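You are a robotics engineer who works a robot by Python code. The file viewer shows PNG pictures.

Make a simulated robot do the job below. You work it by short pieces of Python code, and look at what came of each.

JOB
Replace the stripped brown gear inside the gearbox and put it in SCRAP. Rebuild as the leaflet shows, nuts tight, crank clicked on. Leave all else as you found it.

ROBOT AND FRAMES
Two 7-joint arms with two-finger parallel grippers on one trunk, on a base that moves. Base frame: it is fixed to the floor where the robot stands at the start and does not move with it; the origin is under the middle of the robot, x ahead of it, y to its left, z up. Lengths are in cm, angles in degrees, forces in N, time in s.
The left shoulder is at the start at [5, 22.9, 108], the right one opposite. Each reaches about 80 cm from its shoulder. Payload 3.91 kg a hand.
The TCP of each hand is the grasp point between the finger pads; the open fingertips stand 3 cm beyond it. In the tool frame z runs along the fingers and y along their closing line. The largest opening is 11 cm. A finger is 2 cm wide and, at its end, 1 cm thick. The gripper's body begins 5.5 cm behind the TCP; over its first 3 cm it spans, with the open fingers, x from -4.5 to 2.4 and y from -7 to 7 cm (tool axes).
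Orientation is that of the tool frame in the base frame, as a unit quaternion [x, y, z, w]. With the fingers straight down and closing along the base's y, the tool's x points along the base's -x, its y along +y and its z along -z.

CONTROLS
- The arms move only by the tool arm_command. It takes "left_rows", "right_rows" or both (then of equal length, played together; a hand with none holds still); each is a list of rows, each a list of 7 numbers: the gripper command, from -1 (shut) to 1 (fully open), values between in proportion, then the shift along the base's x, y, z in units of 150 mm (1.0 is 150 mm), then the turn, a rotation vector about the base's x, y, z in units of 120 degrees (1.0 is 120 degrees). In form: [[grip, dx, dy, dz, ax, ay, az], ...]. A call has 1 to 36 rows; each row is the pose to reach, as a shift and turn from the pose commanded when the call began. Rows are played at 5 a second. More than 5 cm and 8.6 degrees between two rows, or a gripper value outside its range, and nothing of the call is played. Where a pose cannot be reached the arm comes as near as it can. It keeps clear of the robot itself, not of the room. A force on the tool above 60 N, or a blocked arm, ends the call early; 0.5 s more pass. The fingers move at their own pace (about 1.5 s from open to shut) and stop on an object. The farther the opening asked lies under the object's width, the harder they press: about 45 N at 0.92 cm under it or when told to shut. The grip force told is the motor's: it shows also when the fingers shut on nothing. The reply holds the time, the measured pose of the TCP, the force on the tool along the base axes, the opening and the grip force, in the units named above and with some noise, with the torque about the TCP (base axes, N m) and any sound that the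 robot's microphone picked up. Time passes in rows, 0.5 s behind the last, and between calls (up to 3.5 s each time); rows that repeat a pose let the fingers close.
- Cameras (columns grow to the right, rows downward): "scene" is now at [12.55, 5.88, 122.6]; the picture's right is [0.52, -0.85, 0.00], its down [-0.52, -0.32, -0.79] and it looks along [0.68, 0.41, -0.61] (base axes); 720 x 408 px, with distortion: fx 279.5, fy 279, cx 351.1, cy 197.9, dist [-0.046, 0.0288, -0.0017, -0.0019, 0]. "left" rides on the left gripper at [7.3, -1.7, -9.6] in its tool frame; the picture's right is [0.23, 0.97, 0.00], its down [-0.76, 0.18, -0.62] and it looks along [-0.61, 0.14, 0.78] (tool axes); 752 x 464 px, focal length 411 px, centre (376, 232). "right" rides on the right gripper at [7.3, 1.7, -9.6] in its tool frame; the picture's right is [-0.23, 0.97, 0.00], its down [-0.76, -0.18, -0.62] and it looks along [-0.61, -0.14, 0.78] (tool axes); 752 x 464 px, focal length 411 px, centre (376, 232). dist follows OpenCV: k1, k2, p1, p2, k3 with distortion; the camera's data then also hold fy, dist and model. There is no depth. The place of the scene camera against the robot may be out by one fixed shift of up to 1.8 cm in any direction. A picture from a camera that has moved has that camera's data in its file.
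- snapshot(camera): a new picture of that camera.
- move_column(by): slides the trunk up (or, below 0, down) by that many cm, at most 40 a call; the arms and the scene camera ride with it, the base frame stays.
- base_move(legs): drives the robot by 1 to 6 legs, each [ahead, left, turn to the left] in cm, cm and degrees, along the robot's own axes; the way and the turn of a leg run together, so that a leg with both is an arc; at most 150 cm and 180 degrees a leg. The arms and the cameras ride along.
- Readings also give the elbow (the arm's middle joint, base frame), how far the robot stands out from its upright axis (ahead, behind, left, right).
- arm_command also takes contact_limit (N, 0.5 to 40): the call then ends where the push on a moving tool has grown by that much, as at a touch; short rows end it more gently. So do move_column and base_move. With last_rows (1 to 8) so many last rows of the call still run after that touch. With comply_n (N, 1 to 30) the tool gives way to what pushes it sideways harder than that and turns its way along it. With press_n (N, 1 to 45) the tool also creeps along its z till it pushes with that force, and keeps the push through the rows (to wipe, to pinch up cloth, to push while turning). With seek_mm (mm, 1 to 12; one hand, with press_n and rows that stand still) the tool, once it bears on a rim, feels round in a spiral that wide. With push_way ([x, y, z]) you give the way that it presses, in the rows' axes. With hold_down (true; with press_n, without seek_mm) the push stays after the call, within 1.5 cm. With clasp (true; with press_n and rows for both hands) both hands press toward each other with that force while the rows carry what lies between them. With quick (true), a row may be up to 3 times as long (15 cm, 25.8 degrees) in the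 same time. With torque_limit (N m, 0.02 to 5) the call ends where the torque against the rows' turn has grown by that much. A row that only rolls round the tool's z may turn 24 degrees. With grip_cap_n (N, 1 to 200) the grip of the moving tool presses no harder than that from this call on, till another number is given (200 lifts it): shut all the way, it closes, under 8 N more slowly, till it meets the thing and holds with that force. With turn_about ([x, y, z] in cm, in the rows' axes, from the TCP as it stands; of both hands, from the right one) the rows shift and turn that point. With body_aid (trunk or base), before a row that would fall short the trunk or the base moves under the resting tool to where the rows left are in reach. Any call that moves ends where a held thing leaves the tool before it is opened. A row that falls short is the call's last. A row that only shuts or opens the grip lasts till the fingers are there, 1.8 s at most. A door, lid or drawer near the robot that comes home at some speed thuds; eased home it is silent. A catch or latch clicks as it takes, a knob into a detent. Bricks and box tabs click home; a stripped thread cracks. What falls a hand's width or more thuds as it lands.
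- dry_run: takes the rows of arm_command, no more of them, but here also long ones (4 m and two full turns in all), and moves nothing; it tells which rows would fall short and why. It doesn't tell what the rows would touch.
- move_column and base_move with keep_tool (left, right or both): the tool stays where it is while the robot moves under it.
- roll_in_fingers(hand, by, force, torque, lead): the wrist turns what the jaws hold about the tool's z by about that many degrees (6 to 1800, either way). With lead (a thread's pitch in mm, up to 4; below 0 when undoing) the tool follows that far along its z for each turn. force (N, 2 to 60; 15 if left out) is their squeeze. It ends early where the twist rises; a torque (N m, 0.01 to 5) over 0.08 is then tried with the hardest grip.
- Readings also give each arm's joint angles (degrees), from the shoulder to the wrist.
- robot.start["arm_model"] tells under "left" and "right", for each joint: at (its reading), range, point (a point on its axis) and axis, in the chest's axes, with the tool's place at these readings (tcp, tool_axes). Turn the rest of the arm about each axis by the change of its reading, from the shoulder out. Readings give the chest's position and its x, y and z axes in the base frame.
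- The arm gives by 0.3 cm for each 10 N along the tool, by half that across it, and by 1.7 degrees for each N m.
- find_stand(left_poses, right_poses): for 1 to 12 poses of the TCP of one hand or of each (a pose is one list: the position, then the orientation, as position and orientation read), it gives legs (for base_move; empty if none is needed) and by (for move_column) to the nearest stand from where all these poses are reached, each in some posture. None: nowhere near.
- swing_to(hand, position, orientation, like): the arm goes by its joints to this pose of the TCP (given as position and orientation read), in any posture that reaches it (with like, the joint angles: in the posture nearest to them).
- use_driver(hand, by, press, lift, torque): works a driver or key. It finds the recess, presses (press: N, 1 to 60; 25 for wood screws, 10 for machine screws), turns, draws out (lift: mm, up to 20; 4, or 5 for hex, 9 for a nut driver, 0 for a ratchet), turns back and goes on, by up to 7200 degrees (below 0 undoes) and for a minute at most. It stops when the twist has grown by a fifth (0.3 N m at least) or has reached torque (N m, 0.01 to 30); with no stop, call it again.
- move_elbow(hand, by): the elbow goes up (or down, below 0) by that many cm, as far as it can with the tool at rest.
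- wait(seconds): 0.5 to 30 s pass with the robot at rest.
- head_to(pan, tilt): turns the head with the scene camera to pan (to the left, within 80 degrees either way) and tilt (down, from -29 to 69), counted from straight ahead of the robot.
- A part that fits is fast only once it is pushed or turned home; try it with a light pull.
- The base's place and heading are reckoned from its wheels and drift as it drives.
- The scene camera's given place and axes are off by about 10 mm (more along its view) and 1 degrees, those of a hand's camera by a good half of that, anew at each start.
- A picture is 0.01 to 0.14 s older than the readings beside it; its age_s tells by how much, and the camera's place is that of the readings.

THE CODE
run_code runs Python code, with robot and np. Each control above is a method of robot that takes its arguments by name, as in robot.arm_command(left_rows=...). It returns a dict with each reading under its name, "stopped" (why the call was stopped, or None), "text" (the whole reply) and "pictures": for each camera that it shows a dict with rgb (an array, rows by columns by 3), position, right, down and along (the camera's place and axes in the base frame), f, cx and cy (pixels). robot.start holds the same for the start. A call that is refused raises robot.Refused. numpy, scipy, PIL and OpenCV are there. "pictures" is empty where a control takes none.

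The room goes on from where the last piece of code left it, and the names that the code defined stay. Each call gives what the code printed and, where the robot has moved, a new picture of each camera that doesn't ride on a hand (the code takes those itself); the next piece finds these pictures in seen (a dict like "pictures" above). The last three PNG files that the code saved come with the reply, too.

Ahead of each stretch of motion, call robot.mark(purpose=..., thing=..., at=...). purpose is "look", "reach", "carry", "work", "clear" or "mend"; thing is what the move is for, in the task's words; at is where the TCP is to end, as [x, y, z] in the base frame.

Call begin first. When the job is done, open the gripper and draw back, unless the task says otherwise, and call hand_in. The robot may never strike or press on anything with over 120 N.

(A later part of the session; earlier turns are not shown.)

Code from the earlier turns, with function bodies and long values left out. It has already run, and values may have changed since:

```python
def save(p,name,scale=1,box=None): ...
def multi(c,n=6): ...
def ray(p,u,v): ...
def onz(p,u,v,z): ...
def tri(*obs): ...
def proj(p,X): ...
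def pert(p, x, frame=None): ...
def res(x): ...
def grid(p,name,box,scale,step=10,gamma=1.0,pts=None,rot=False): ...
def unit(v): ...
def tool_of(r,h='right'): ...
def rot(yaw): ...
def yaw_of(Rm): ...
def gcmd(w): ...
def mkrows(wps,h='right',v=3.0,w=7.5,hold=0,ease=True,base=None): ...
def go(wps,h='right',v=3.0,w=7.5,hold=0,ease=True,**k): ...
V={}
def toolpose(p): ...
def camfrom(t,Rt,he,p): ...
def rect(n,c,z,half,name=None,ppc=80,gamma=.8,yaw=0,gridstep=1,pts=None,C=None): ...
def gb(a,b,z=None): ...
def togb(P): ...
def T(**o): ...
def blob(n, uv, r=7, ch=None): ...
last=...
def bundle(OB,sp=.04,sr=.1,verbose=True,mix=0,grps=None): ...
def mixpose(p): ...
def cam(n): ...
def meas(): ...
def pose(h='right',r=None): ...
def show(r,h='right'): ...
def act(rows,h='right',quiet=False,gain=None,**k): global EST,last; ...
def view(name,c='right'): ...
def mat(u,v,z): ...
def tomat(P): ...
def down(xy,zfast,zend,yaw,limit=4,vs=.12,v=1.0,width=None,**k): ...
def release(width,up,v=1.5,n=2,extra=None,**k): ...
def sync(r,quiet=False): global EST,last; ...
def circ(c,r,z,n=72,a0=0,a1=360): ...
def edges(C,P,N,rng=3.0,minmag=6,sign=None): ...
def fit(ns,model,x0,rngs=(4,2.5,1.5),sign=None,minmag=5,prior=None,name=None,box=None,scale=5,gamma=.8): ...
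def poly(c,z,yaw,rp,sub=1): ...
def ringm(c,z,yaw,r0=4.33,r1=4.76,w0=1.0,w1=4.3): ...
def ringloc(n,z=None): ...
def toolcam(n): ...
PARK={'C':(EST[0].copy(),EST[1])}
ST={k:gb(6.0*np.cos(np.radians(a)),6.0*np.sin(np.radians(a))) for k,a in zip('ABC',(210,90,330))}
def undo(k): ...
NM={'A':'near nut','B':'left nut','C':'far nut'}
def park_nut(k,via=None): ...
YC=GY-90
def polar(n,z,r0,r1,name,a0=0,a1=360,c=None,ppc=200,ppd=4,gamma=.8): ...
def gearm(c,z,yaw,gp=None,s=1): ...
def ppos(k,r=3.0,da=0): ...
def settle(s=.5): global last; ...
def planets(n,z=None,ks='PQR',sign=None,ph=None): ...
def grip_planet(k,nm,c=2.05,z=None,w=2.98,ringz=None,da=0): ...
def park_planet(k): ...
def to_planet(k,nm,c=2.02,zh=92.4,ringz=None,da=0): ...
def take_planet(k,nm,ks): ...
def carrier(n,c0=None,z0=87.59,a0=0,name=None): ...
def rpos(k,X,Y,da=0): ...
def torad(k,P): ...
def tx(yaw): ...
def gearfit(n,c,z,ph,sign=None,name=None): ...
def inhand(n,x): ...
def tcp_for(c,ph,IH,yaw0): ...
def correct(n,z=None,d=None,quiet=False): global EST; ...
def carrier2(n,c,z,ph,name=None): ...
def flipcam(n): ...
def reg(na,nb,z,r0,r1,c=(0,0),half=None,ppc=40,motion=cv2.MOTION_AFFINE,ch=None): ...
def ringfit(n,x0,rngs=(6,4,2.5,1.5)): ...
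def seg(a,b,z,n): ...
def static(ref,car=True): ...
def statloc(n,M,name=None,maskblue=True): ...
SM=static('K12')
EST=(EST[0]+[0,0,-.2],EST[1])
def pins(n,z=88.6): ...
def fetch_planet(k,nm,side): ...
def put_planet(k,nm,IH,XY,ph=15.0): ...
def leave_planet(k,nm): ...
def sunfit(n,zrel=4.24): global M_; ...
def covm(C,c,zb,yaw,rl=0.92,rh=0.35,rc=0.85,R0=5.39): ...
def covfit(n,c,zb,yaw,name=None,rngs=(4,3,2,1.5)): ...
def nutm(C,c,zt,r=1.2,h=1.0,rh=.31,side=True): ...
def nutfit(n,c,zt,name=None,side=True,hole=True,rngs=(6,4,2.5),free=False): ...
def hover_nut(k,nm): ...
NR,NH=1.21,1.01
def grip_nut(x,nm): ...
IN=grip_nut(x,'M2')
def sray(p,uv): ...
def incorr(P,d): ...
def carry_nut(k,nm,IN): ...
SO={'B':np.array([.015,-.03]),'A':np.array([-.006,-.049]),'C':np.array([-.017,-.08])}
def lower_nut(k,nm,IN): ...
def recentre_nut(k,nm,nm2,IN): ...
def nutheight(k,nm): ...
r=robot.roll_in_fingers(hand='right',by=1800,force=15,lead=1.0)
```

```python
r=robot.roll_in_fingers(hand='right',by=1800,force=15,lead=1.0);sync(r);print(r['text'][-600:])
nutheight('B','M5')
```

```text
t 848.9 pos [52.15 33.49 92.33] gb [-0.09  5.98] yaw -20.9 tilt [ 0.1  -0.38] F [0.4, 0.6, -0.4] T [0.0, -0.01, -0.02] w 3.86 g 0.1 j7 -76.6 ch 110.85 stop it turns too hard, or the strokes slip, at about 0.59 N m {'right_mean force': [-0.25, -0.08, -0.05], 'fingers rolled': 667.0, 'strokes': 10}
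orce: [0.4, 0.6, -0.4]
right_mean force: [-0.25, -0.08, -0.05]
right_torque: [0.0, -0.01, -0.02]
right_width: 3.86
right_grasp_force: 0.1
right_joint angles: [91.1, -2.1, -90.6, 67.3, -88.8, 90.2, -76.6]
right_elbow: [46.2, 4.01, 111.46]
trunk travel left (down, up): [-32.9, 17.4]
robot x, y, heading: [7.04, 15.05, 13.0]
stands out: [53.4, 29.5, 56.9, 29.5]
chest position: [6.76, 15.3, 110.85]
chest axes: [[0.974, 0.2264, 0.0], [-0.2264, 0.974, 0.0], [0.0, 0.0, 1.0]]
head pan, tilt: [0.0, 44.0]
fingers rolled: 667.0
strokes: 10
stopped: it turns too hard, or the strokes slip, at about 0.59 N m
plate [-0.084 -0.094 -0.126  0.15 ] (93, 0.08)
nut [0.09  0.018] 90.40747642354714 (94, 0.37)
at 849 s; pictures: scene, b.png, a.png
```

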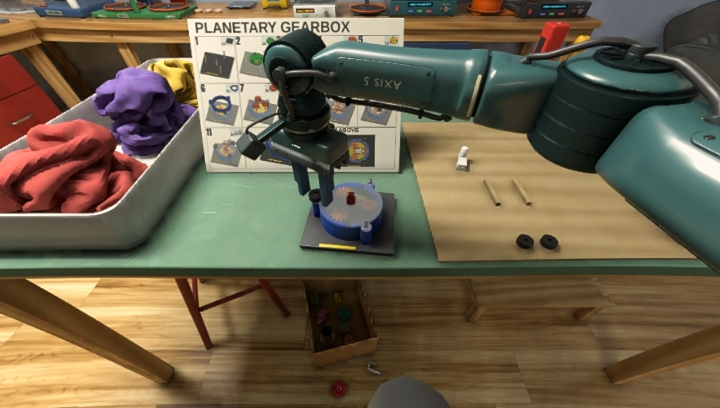

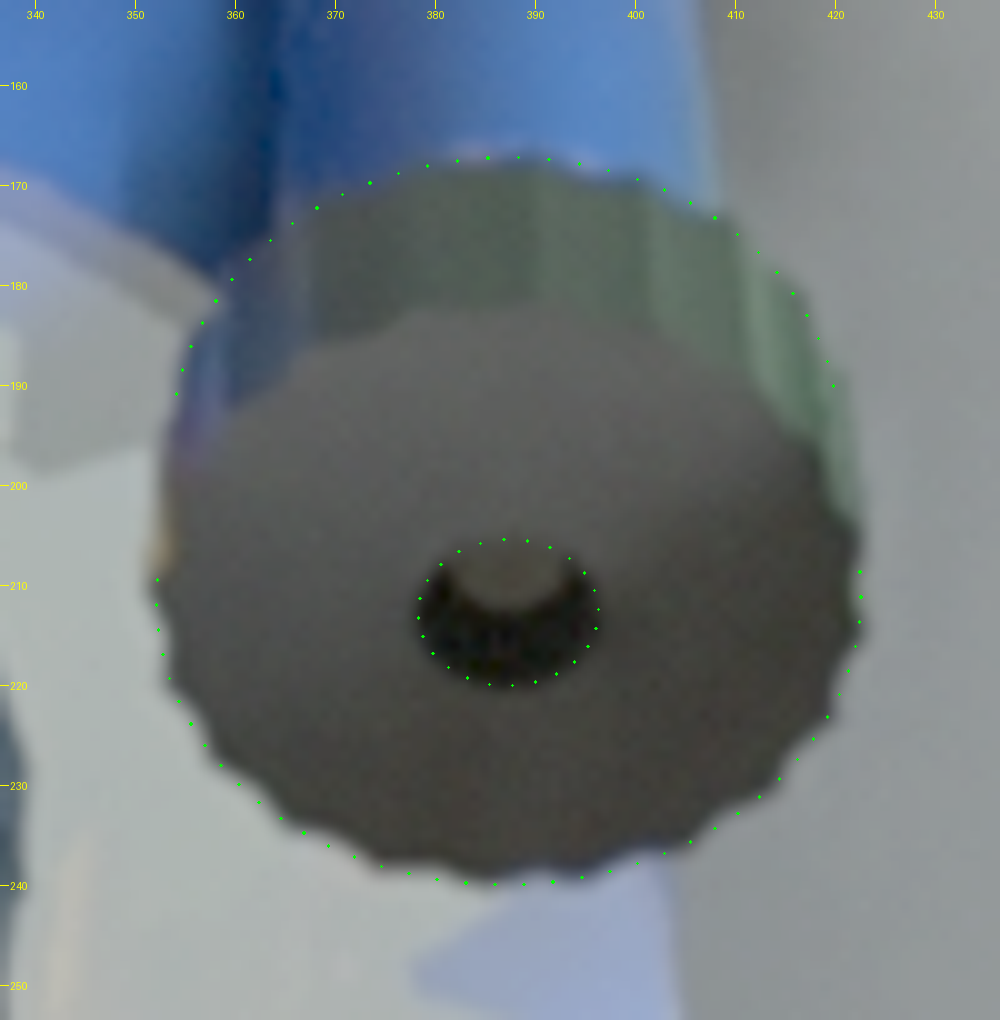

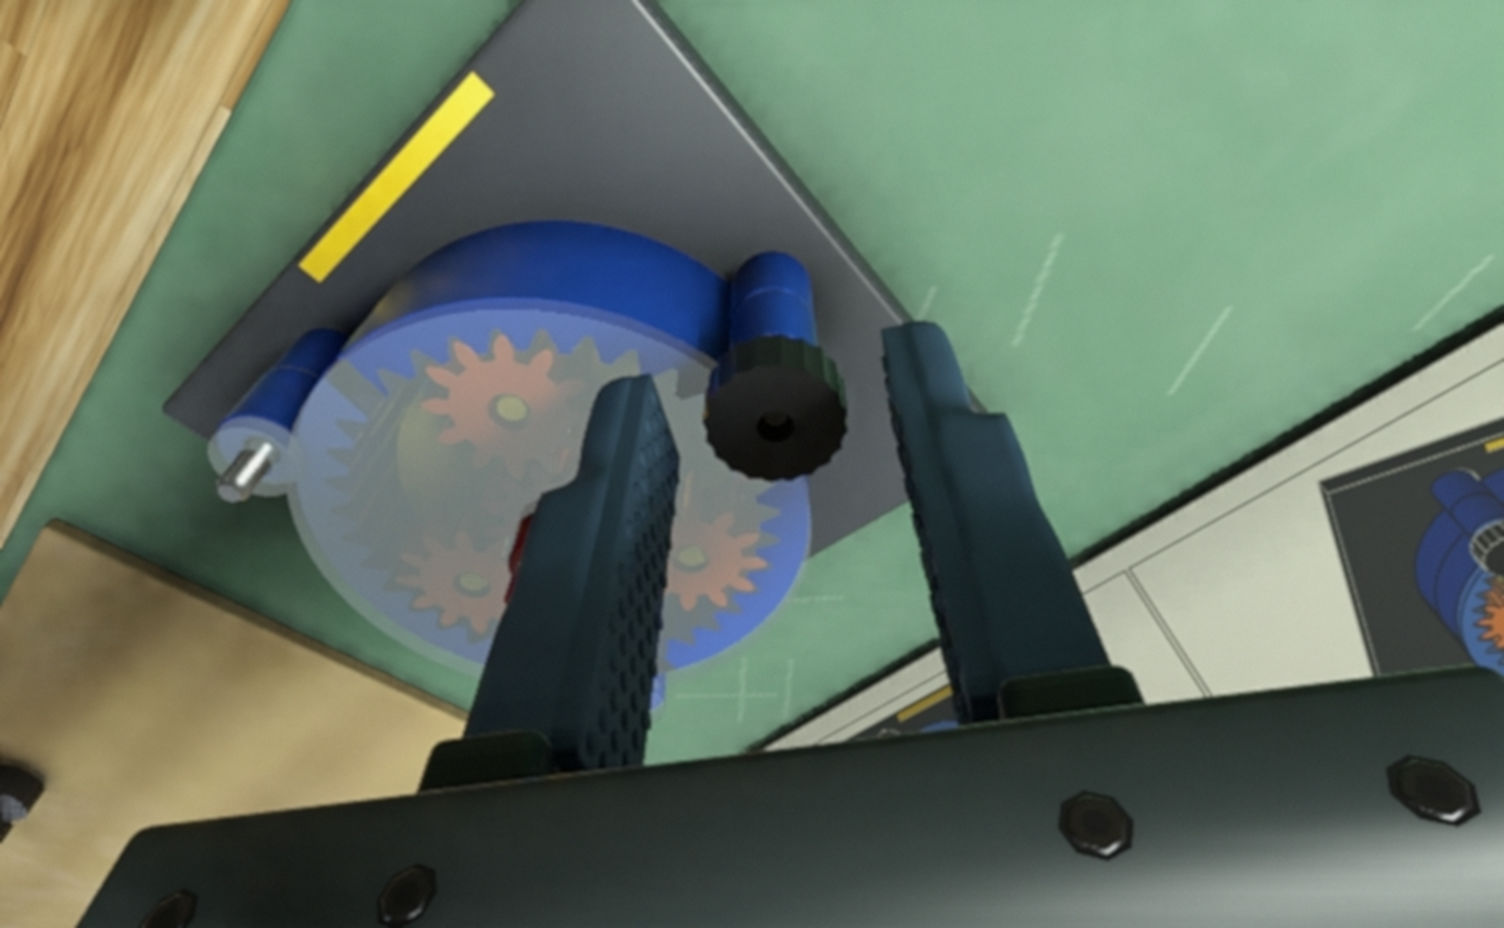

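```python
def to_next_nut(k,nm,prev):
    global EST
    EST=meas()
    pk,Rk=PARK[k];yk=yaw_of(Rk.as_matrix());p0=EST[0];y0=yaw_of(EST[1].as_matrix())
    j=last['right_joint angles'][6];dy=(yk-y0+180)%360-180
    if j-dy>165: dy+=360
    if j-dy<-165: dy-=360
    print('turn',dy)
    robot.mark(purpose='reach',thing=NM[k],at=list(pk))
    p1=np.array([p0[0],p0[1],95.2]);p2=np.array([*(pk[:2]+[-.3,4.5]),93.2]);pm=np.array([*(p1[:2]*.45+p2[:2]*.55),95.6])
    go([(p1,y0+np.sign(dy)*min(8,abs(dy)),None,1.6),(pm,y0+dy*.58),(p2,y0+dy,3.8),([*pk[:2],89.7],yk,3.6,1.7)],v=4,w=8.2,hold=3)
    p=view(nm);o=nutfit(nm,pk,86.0,name='b.png');print(o);return o[0]
x=to_next_nut('A','M6','B')
IN=grip_nut(x,'M7')
```

```text
turn -55.6086497868574
meas-exp [ 0.2  -0.01  0.15] [-0.04  0.01  0.09] t 852.6 pos [53.73 -2.14 89.79] gb [ -2.64 -29.6 ] yaw -76.4 tilt [-0.   -0.02] F [-0.2, -0.4, 0.6] T [-0.05, 0.05, 0.0] w 3.67 g 0.0 j7 -40.2 ch 110.85 stop None {'right_mean force': [0.02, -0.15, 0.04]}
(array([53.54 , -2.097]), (96, 0.28), array([ 0.087, -0.178]))
meas-exp [-0.01  0.04  0.05] [-0.02 -0.02  0.05] t 854.3 pos [53.54 -2.09 88.04] gb [ -2.83 -29.52] yaw -76.4 tilt [ 0.01 -0.01] F [0.0, -0.6, 0.1] T [-0.01, 0.01, 0.03] w 3.12 g 0.0 j7 -39.8 ch 110.85 stop None {'right_mean force': [-0.18, -0.09, -0.48]}
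(array([53.564, -2.106]), (64, 0.33), array([-0.026,  0.021]))
meas-exp [ 0.09 -0.09  0.  ] [-0.02 -0.03  0.05] t 855.9 pos [53.59 -2.13 88.02] gb [ -2.78 -29.57] yaw -76.4 tilt [ 0.01 -0.  ] F [0.6, 0.5, 0.7] T [-0.01, 0.0, 0.0] w 2.39 g 16.7 j7 -39.8 ch 110.85 stop None {'right_mean force': [0.07, 0.07, -0.11]}
(array([53.585, -2.2  ]), (64, 0.31), array([-0.064, -0.022])) 2.0214082888892335
at 856 s; pictures: scene, b.png
```

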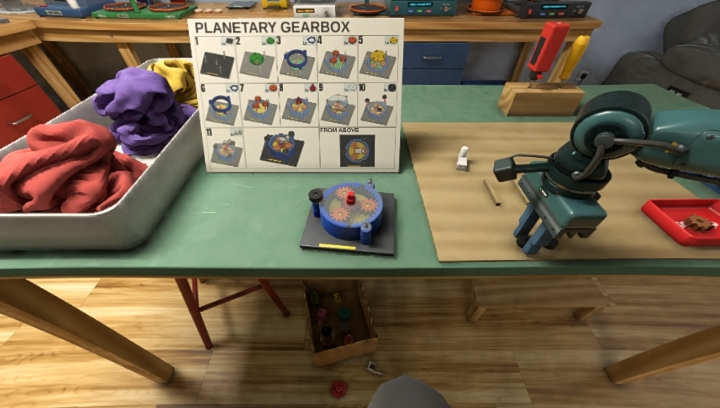

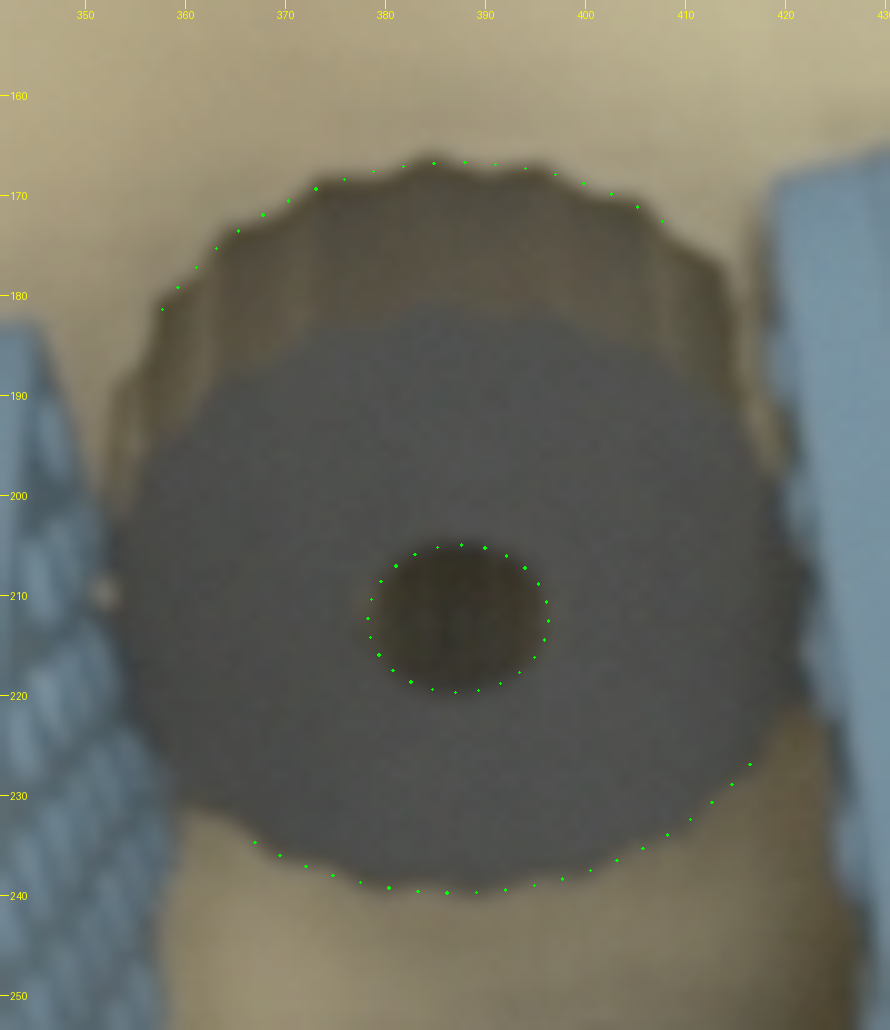

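```python
def carry_nut(k,nm,IN):
    yw=YC;xy=ST[k]+SO[k]*.5-rot(yw).as_matrix()[:2,:2]@IN[0];zh=90.4+1.25+IN[1]
    robot.mark(purpose='carry',thing=NM[k],at=[*xy,90.95+IN[1]])
    p0=EST[0];y0=yaw_of(EST[1].as_matrix());u=(p0[:2]-xy)/np.linalg.norm(p0[:2]-xy)
    go([(p0+[0,0,2.2],y0,None,1.5),([*(p0[:2]-3.5*u),94.3],y0+(yw-y0)*.15),([*(xy+3.5*u),95.7],yw),([*xy,95.0],yw,None,2),([*xy,zh],yw,None,.8)],v=3.8,hold=4)
    p=view(nm);print(ringloc(nm),statloc(nm,SM,name='b.png'));save(p,'a.png',2)
    print(nutfit(nm,EST[0],EST[0][2]-IN[1],side=False,rngs=(2,1.5)),ST[k]+SO[k])
    return xy,yw
xy,yw=carry_nut('A','M8',IN)
```

```text
meas-exp [ 0.   -0.05 -0.07] [ 0.03 -0.04 -0.18] t 859.6 pos [48.13 24.   93.63] gb [-5.18 -2.99] yaw -83.5 tilt [0.02 0.02] F [0.2, 0.1, 0.5] T [0.0, 0.01, 0.0] w 2.39 g 17.2 j7 -3.0 ch 110.89 stop None {'right_mean force': [-0.01, 0.19, -0.01]}
(array([-0.086, -0.016,  0.092, -0.114]), (78, 0.06)) (array([-0.061,  0.023,  0.079, -0.066]), (91, 0.17))
(array([48.113, 23.932]), (63, 0.27), array([-0.062, -0.025])) [48.111 23.934]
at 860 s; pictures: scene, b.png, a.png
```

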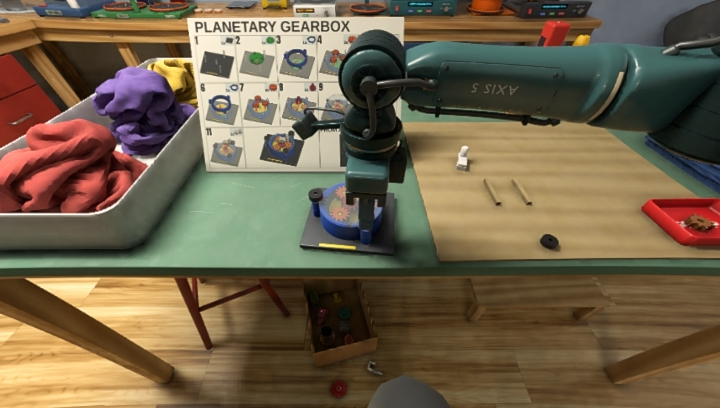

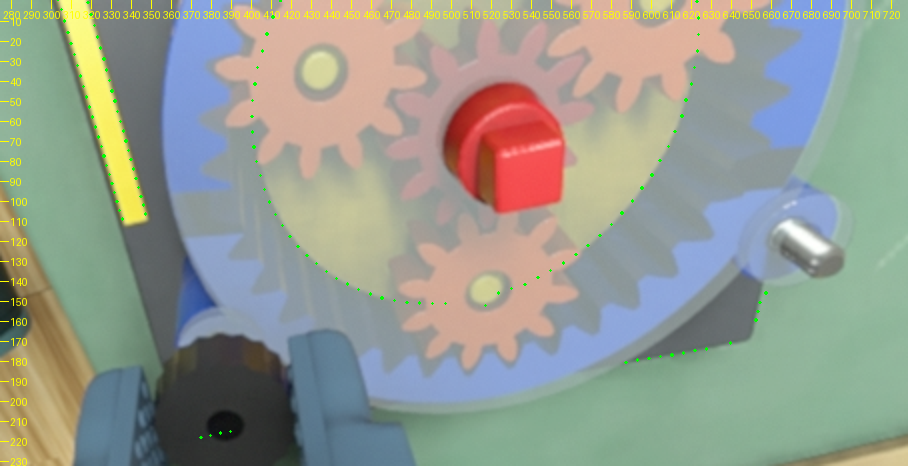

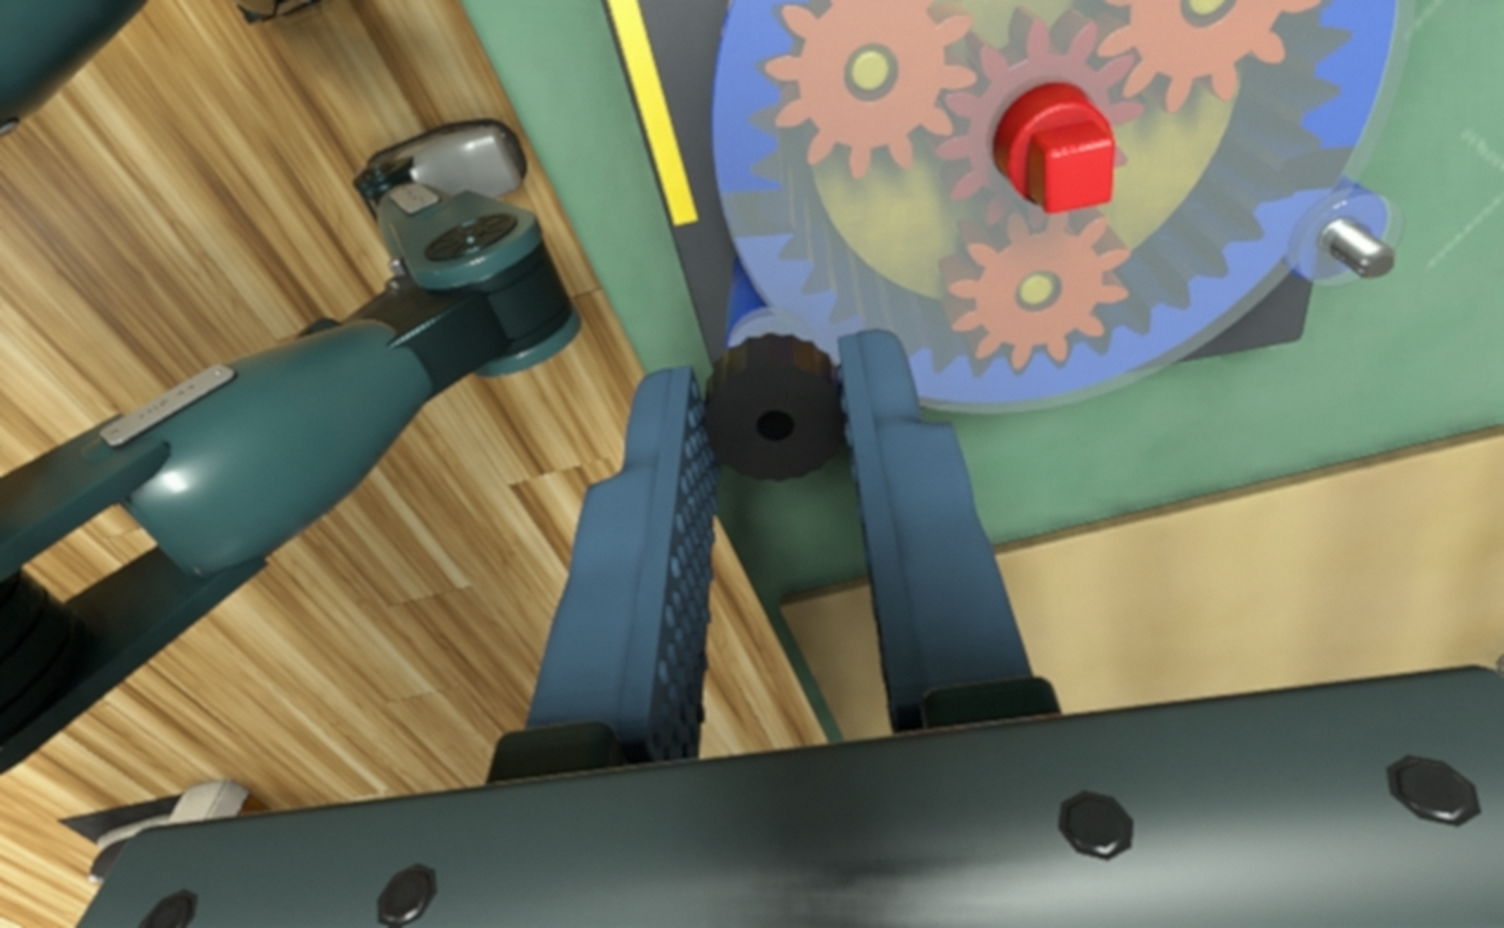

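```python
d,q=statloc('M8',SM);correct('M8',d=d);recentre_nut('A','M8','M8a',IN)
```

```text
shift [-0.067  0.03 ]
meas-exp [-0.12  0.14  0.88] [-0.01 -0.02 -0.16] t 862.0 pos [48.01 24.14 93.5 ] gb [-5.28 -2.84] yaw -83.6 tilt [ 0.02 -0.01] F [-0.2, -0.1, 0.1] T [0.01, 0.0, 0.01] w 2.39 g 17.0 j7 -2.6 ch 110.88 stop stopped in row 9 (right hand): the force on the tool changed by as much as was asked; the commanded pose now lies on the row's line, as far along as the tool got {'stopped in row 9 (right hand)': "the force on the tool changed by as much as was asked; the commanded pose now lies on the row's line, as far along as the tool got"}
nut top 91.35 off [-0.14   0.037] [-0.063 -0.024] [ 0.035  0.083  0.132 -0.179] (92, 0.18)
at 862 s; pictures: scene, a.png
```

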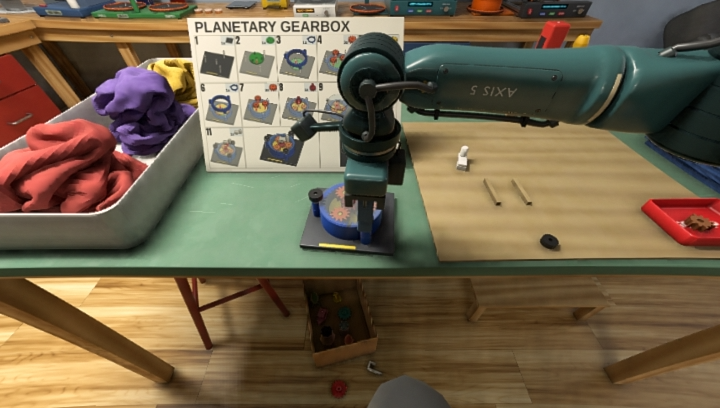

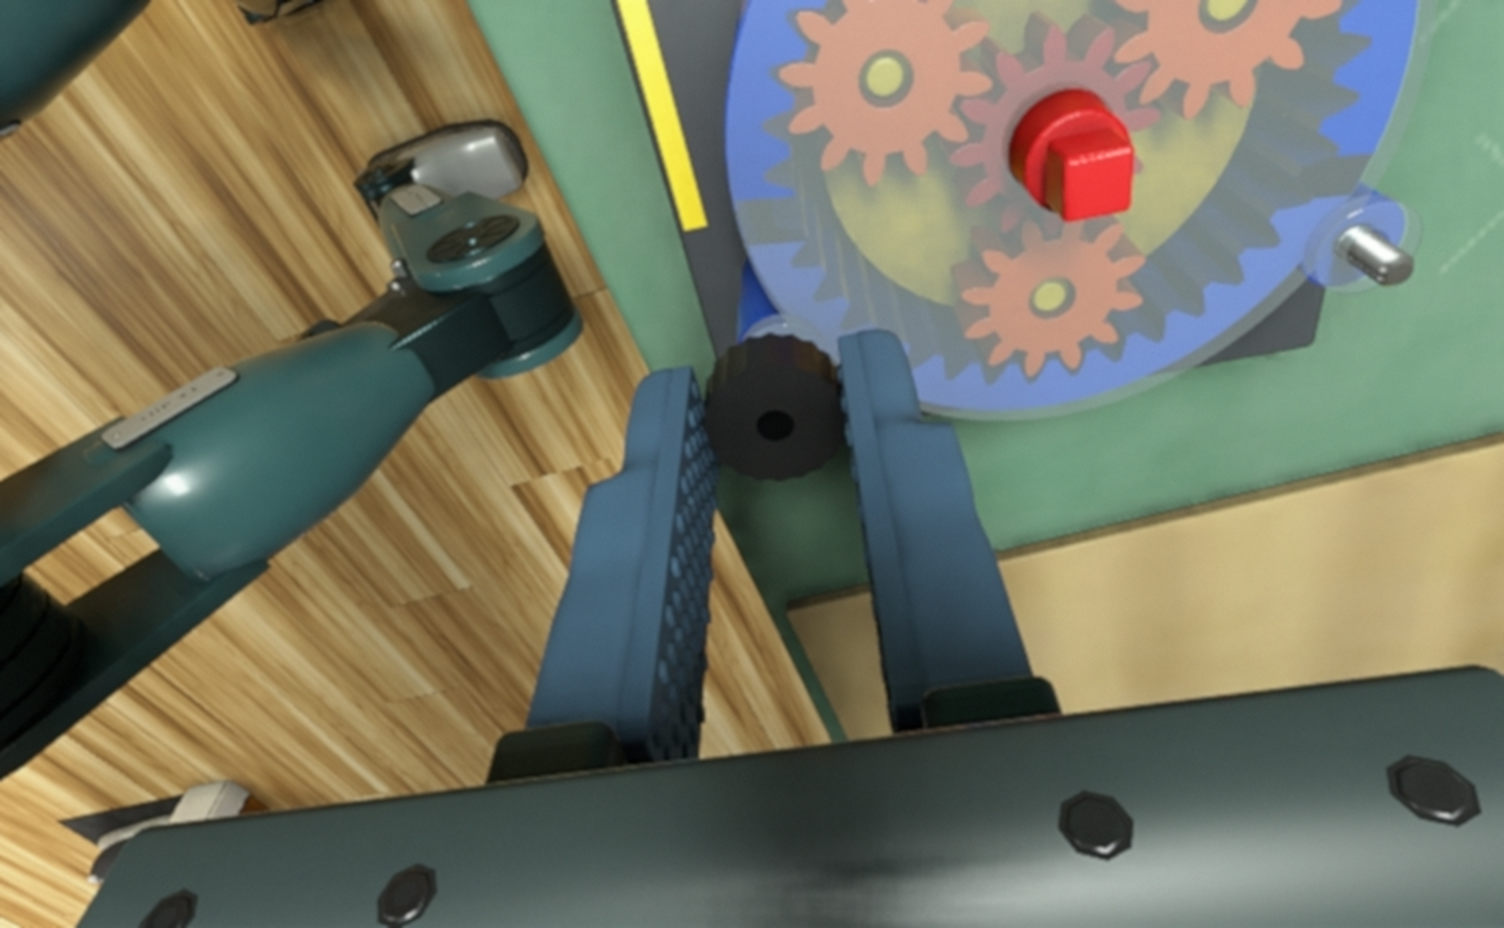

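```python
def nut_off(k,nm,IN):
    p=view(nm);d,q=statloc(nm,SM);correct(nm,d=d);o=nutfit(nm,EST[0],EST[0][2]-IN[1],side=False,rngs=(2,1.5))
    e=ST[k]+SO[k]-o[0];print('top',round(EST[0][2]-IN[1],2),'to go',e,d,q);return e
def settle_nut(k,nm,IN,e):
    yw=yaw_of(EST[1].as_matrix())
    for i in range(2):
        if np.linalg.norm(e)<.05: break
        go([([*(EST[0][:2]+e*.85),EST[0][2]],yw,None,.06)],ease=False,hold=2)
        e=nut_off(k,nm+'%d'%i,IN)
    xy=EST[0][:2]+e*.5
    go([([*xy,90.6+IN[1]],yw,None,.09)],ease=False,contact_limit=3.5)
    e=nut_off(k,nm+'z',IN);save(V[nm+'z'],'a.png',2)
settle_nut('A','M9',IN,np.array([.14,-.037]))
```

```text
meas-exp [ 0.04 -0.06  0.09] [ 0.07 -0.07 -0.12] t 863.0 pos [48.12 23.99 93.4 ] gb [-5.19 -2.99] yaw -83.4 tilt [0.02 0.02] F [0.5, -0.3, -0.7] T [-0.04, 0.04, -0.01] w 2.39 g 16.6 j7 -3.0 ch 110.89 stop None {'right_mean force': [-0.19, 0.3, -0.22]}
top 91.34 to go [-0.064  0.003] [-0.073 -0.008  0.036  0.001] (92, 0.16)
meas-exp [ 0.02 -0.05  0.1 ] [ 0.07 -0.07 -0.12] t 863.7 pos [48.14 23.98 93.39] gb [-5.17 -3.  ] yaw -83.4 tilt [0.02 0.02] F [0.2, 0.5, 0.6] T [-0.02, 0.02, -0.02] w 2.39 g 16.9 j7 -3.0 ch 110.89 stop None {'right_mean force': [-0.07, 0.02, -0.26]}
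top 91.34 to go [-0.066  0.011] [-0.052 -0.006  0.029 -0.024] (90, 0.17)
meas-exp [-0.05 -0.02  0.27] [ 0.01 -0.06 -0.17] t 865.8 pos [48.11 23.97 92.89] gb [-5.2  -3.01] yaw -83.5 tilt [0.06 0.01] F [0.7, -0.3, 0.0] T [-0.03, -0.01, -0.03] w 2.38 g 16.3 j7 -2.8 ch 110.89 stop stopped in row 8 (right hand): the force on the tool changed by as much as was asked; the commanded pose now lies on the row's line, as far along as the tool got {'stopped in row 8 (right hand)': "the force on the tool changed by as much as was asked; the commanded pose now lies on the row's line, as far along as the tool got"}
top 90.8 to go [-0.025  0.096] [-0.018  0.03   0.067 -0.243] (88, 0.17)
at 866 s; pictures: scene, a.png
```

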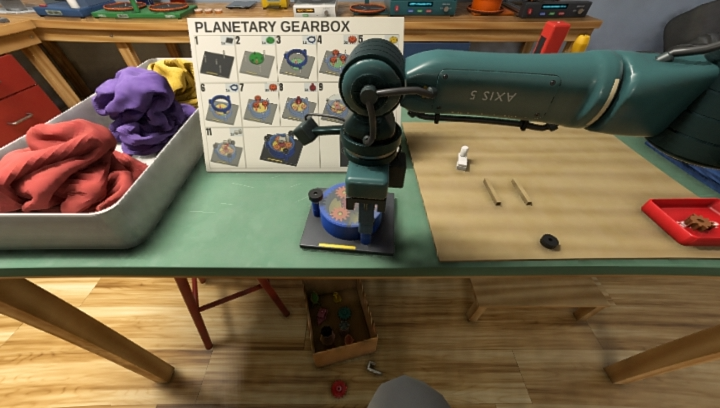

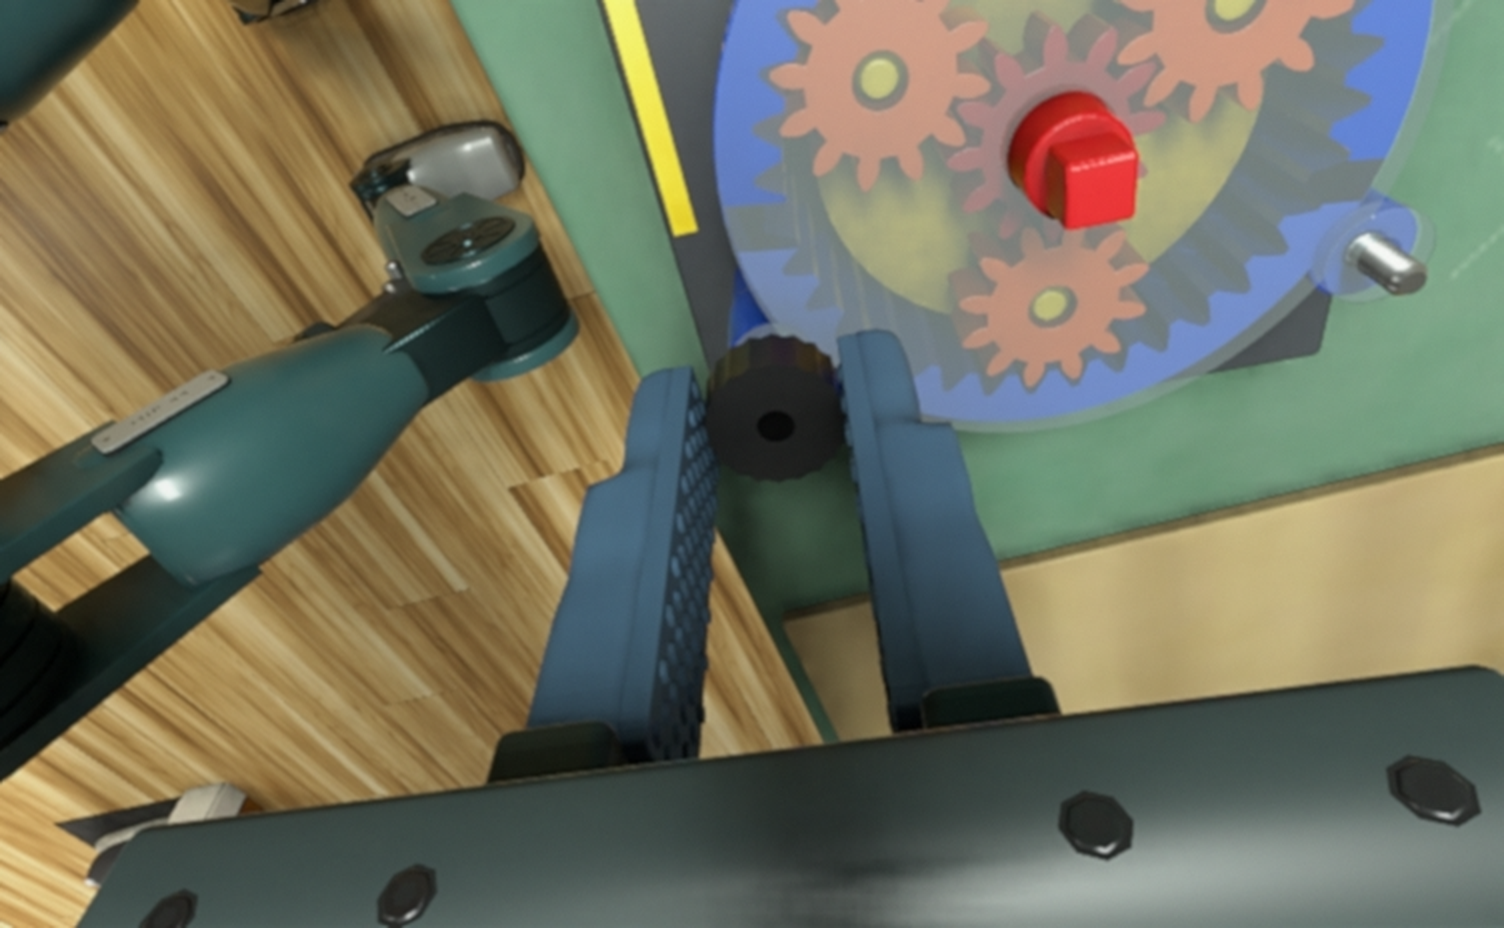

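```python
def tighten(k):
    robot.mark(purpose='work',thing=NM[k],at=[*ST[k],92.45])
    for i in range(3):
        r=robot.roll_in_fingers(hand='right',by=1800,force=15,torque=0.5,lead=1.0);sync(r)
        if r['stopped']: break
    return r
r=tighten('A');nutheight('A','M10')
```

```text
t 924.3 pos [48.07 23.95 92.58] gb [-5.25 -3.03] yaw 125.8 tilt [0.35 0.51] F [0.3, -0.2, -0.7] T [-0.01, -0.01, 0.02] w 3.76 g 0.1 j7 147.8 ch 110.89 stop None {'right_mean force': [0.26, -0.21, -0.03], 'fingers rolled': 1050.0, 'strokes': 7}
t 1005.4 pos [48.08 23.98 92.42] gb [-5.23 -3.  ] yaw -147.5 tilt [0.2  0.26] F [0.2, -0.8, -0.1] T [-0.03, -0.01, -0.03] w 3.72 g 0.0 j7 61.1 ch 110.89 stop the twist at the wrist rose to the torque asked for {'right_mean force': [-0.2, 0.18, 0.06], 'fingers rolled': 629.0, 'strokes': 10}
plate [ 0.013 -0.011 -0.06   0.348] (57, 0.25)
nut [-0.163  0.059] 90.38566420347742 (85, 0.35)
at 1005 s; pictures: scene, b.png, a.png
```

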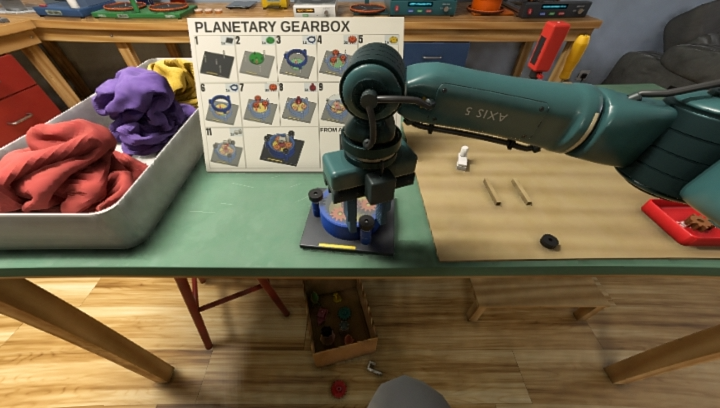

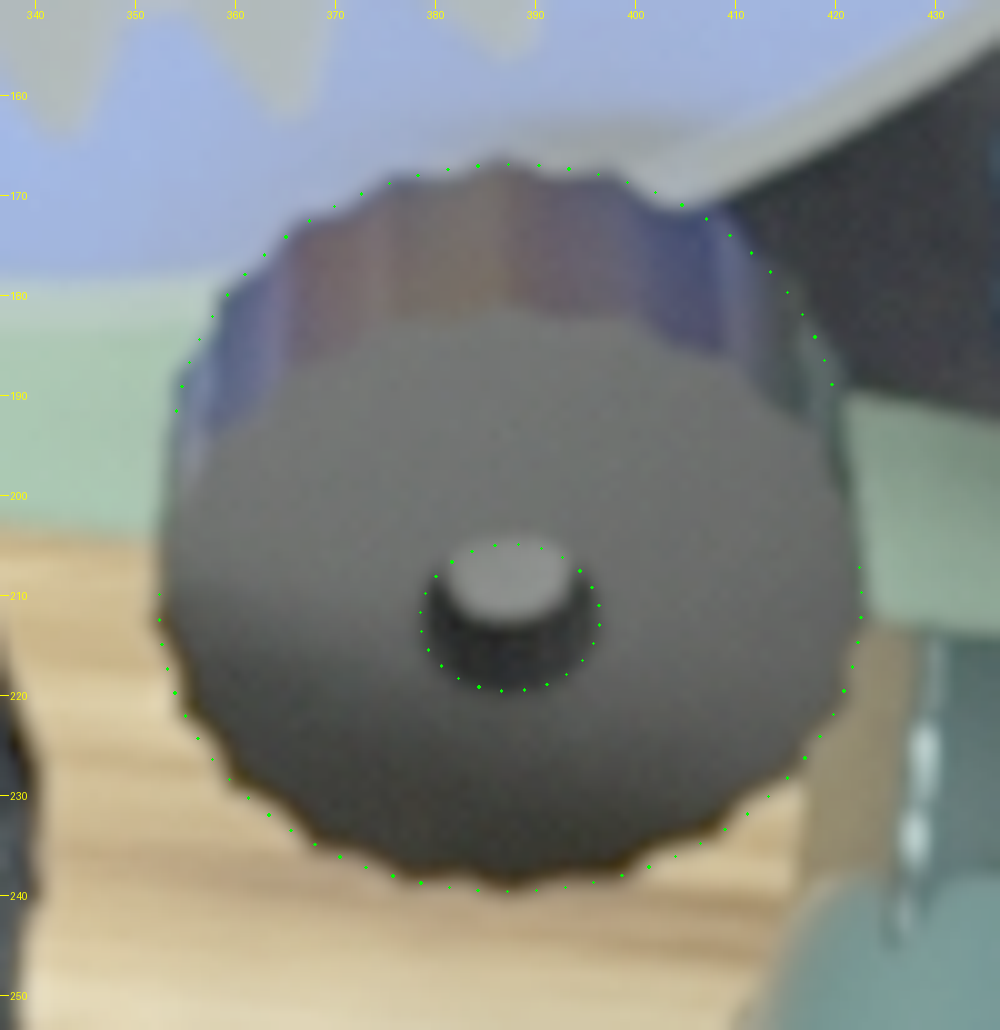

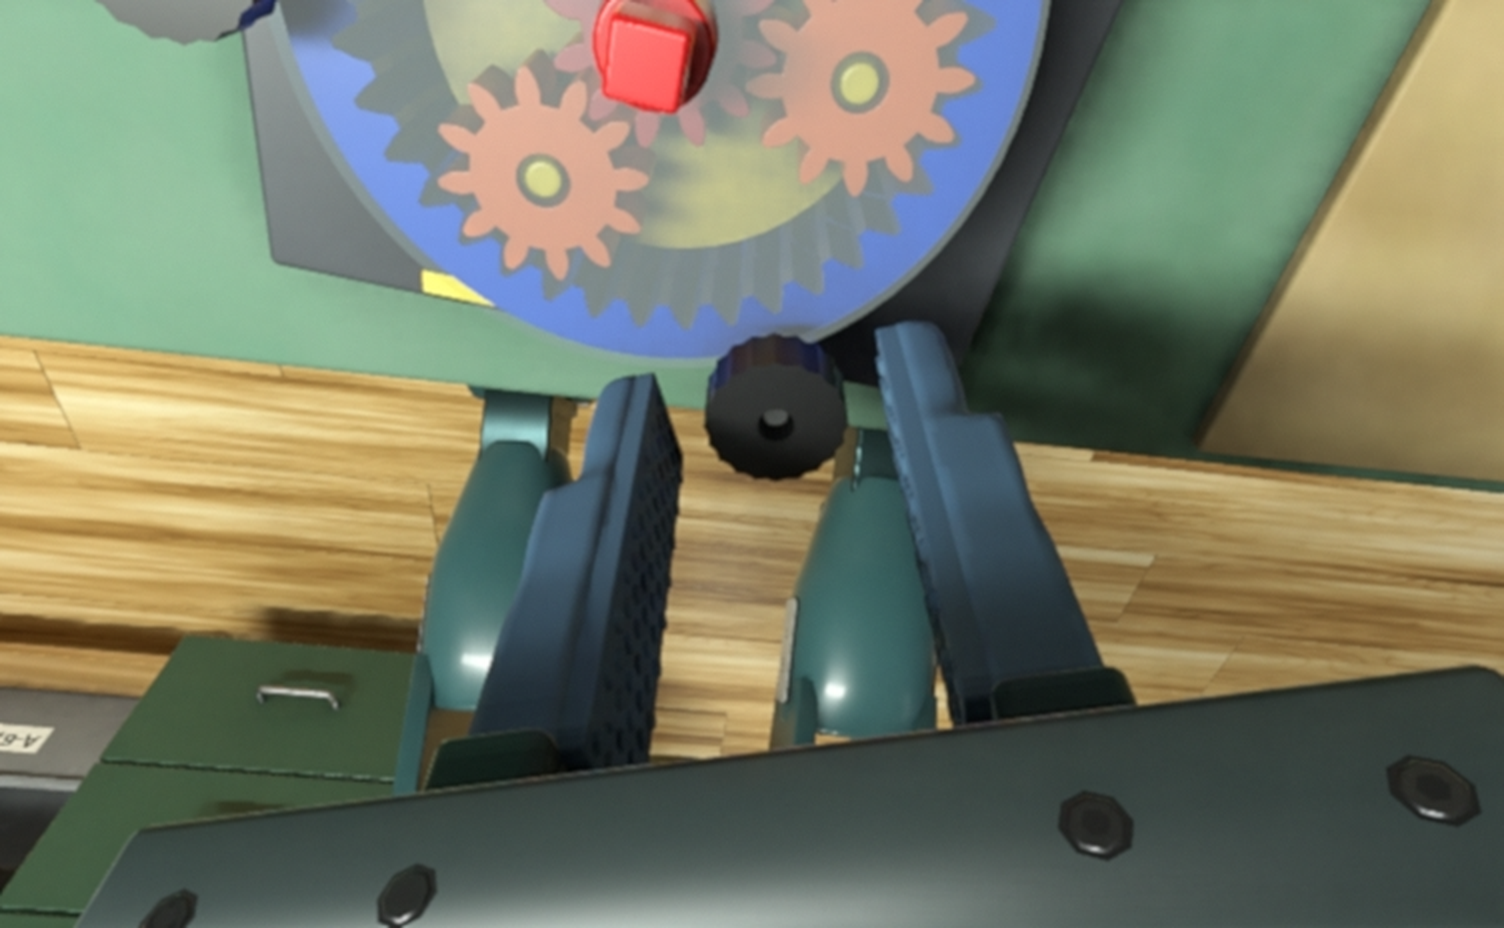

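```python
x=to_next_nut('C','M11','A')
IN=grip_nut(x,'M12')
```

```text
turn 71.01998226232635
meas-exp [ 0.05 -0.    0.08] [0.25 0.05 0.29] t 1009.1 pos [54.43 -6.1  89.75] gb [ -2.4  -33.62] yaw -76.3 tilt [-0.03  0.15] F [0.2, 0.4, -0.4] T [-0.01, -0.01, 0.0] w 3.62 g 0.1 j7 -47.2 ch 110.89 stop None {'right_mean force': [-0.22, 0.35, 0.03]}
(array([54.425, -6.087]), (95, 0.31), array([ 0.019, -0.005]))
meas-exp [-0.09 -0.01  0.19] [-0.26 -0.11  0.01] t 1010.8 pos [54.4  -6.09 88.08] gb [ -2.44 -33.6 ] yaw -76.3 tilt [ 0.03 -0.08] F [-0.9, 0.2, -0.4] T [-0.02, 0.0, 0.05] w 3.11 g 0.0 j7 -46.9 ch 110.89 stop None {'right_mean force': [-0.26, 0.13, -0.34]}
(array([54.472, -6.09 ]), (62, 0.29), array([-0.018,  0.07 ]))
meas-exp [-0.03 -0.02 -0.04] [-0.24 -0.08  0.04] t 1012.1 pos [54.46 -6.1  88.01] gb [ -2.38 -33.61] yaw -76.3 tilt [ 0.02 -0.07] F [0.2, -0.2, -0.6] T [0.0, 0.0, -0.01] w 2.39 g 16.8 j7 -47.0 ch 110.89 stop None {'right_mean force': [0.3, 0.35, 0.23]}
(array([54.449, -6.134]), (62, 0.32), array([-0.033, -0.021])) 2.007758297714645
at 1012 s; pictures: scene, b.png
```

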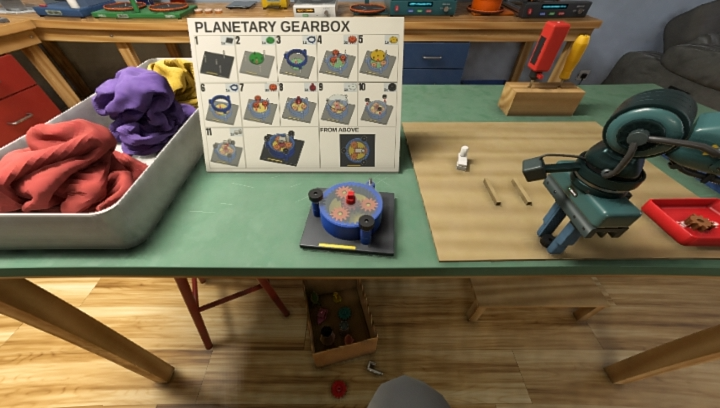

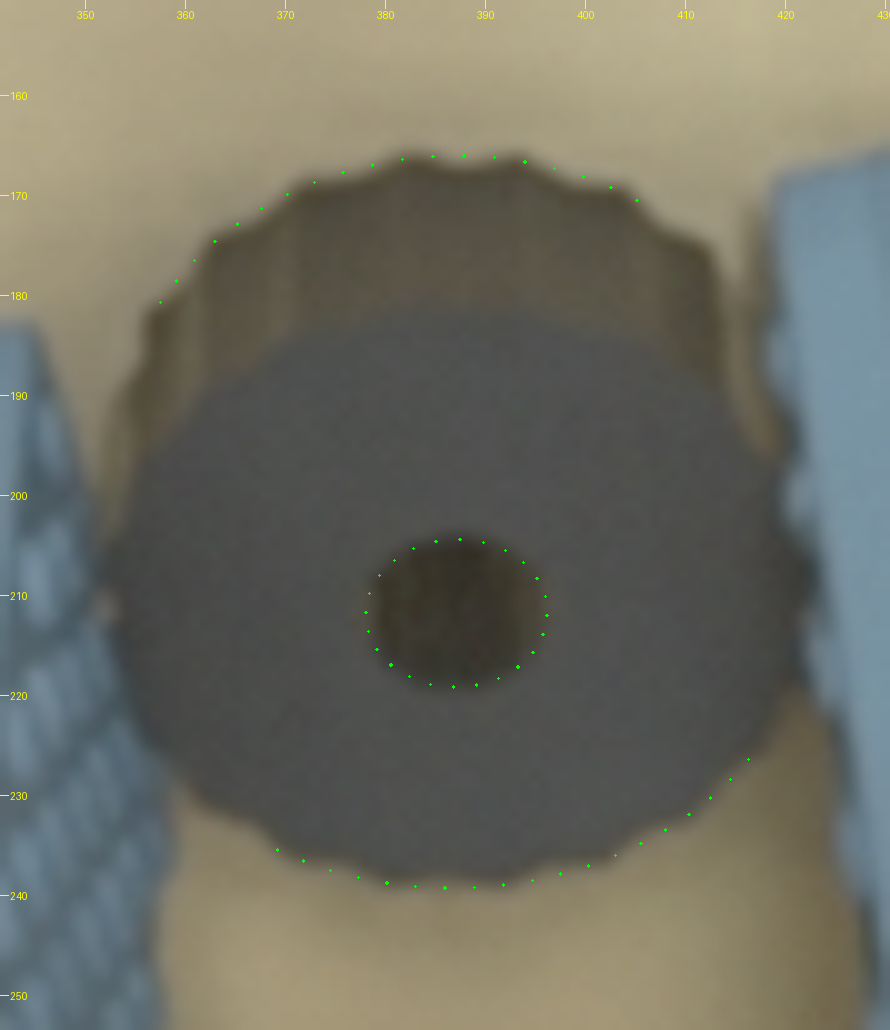

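```python
xy,yw=carry_nut('C','M13',IN)
a,qa=ringloc('M13');o=nutfit('M13',EST[0],EST[0][2]-IN[1],side=False,rngs=(2,1.5))
print('ring frame to go',ST['C']+np.array([0.0,-.04])-incorr(o[0],a+[0,0,0,.2]))
e=nut_off('C','M13b',IN)
```

```text
meas-exp [0.03 0.05 0.16] [-0.26  0.15  0.11] t 1016.0 pos [58.47 25.21 93.75] gb [ 5.23 -2.98] yaw -83.3 tilt [-0.09 -0.16] F [0.1, 0.5, -0.2] T [0.05, -0.02, 0.0] w 2.39 g 17.4 j7 -24.0 ch 110.89 stop None {'right_mean force': [-0.17, 0.42, 0.16]}
(array([-0.017,  0.028,  0.063, -0.375]), (114, 0.1)) (array([ 0.016, -0.008,  0.011,  0.089]), (95, 0.28))
(array([58.442, 25.17 ]), (61, 0.39), array([-0.036, -0.03 ])) [58.422 25.106]
ring frame to go [-0.027 -0.013]
top 91.73 to go [-0.004 -0.065] [ 0.017 -0.009  0.013  0.085] (96, 0.28)
at 1016 s; pictures: scene, b.png, a.png
```

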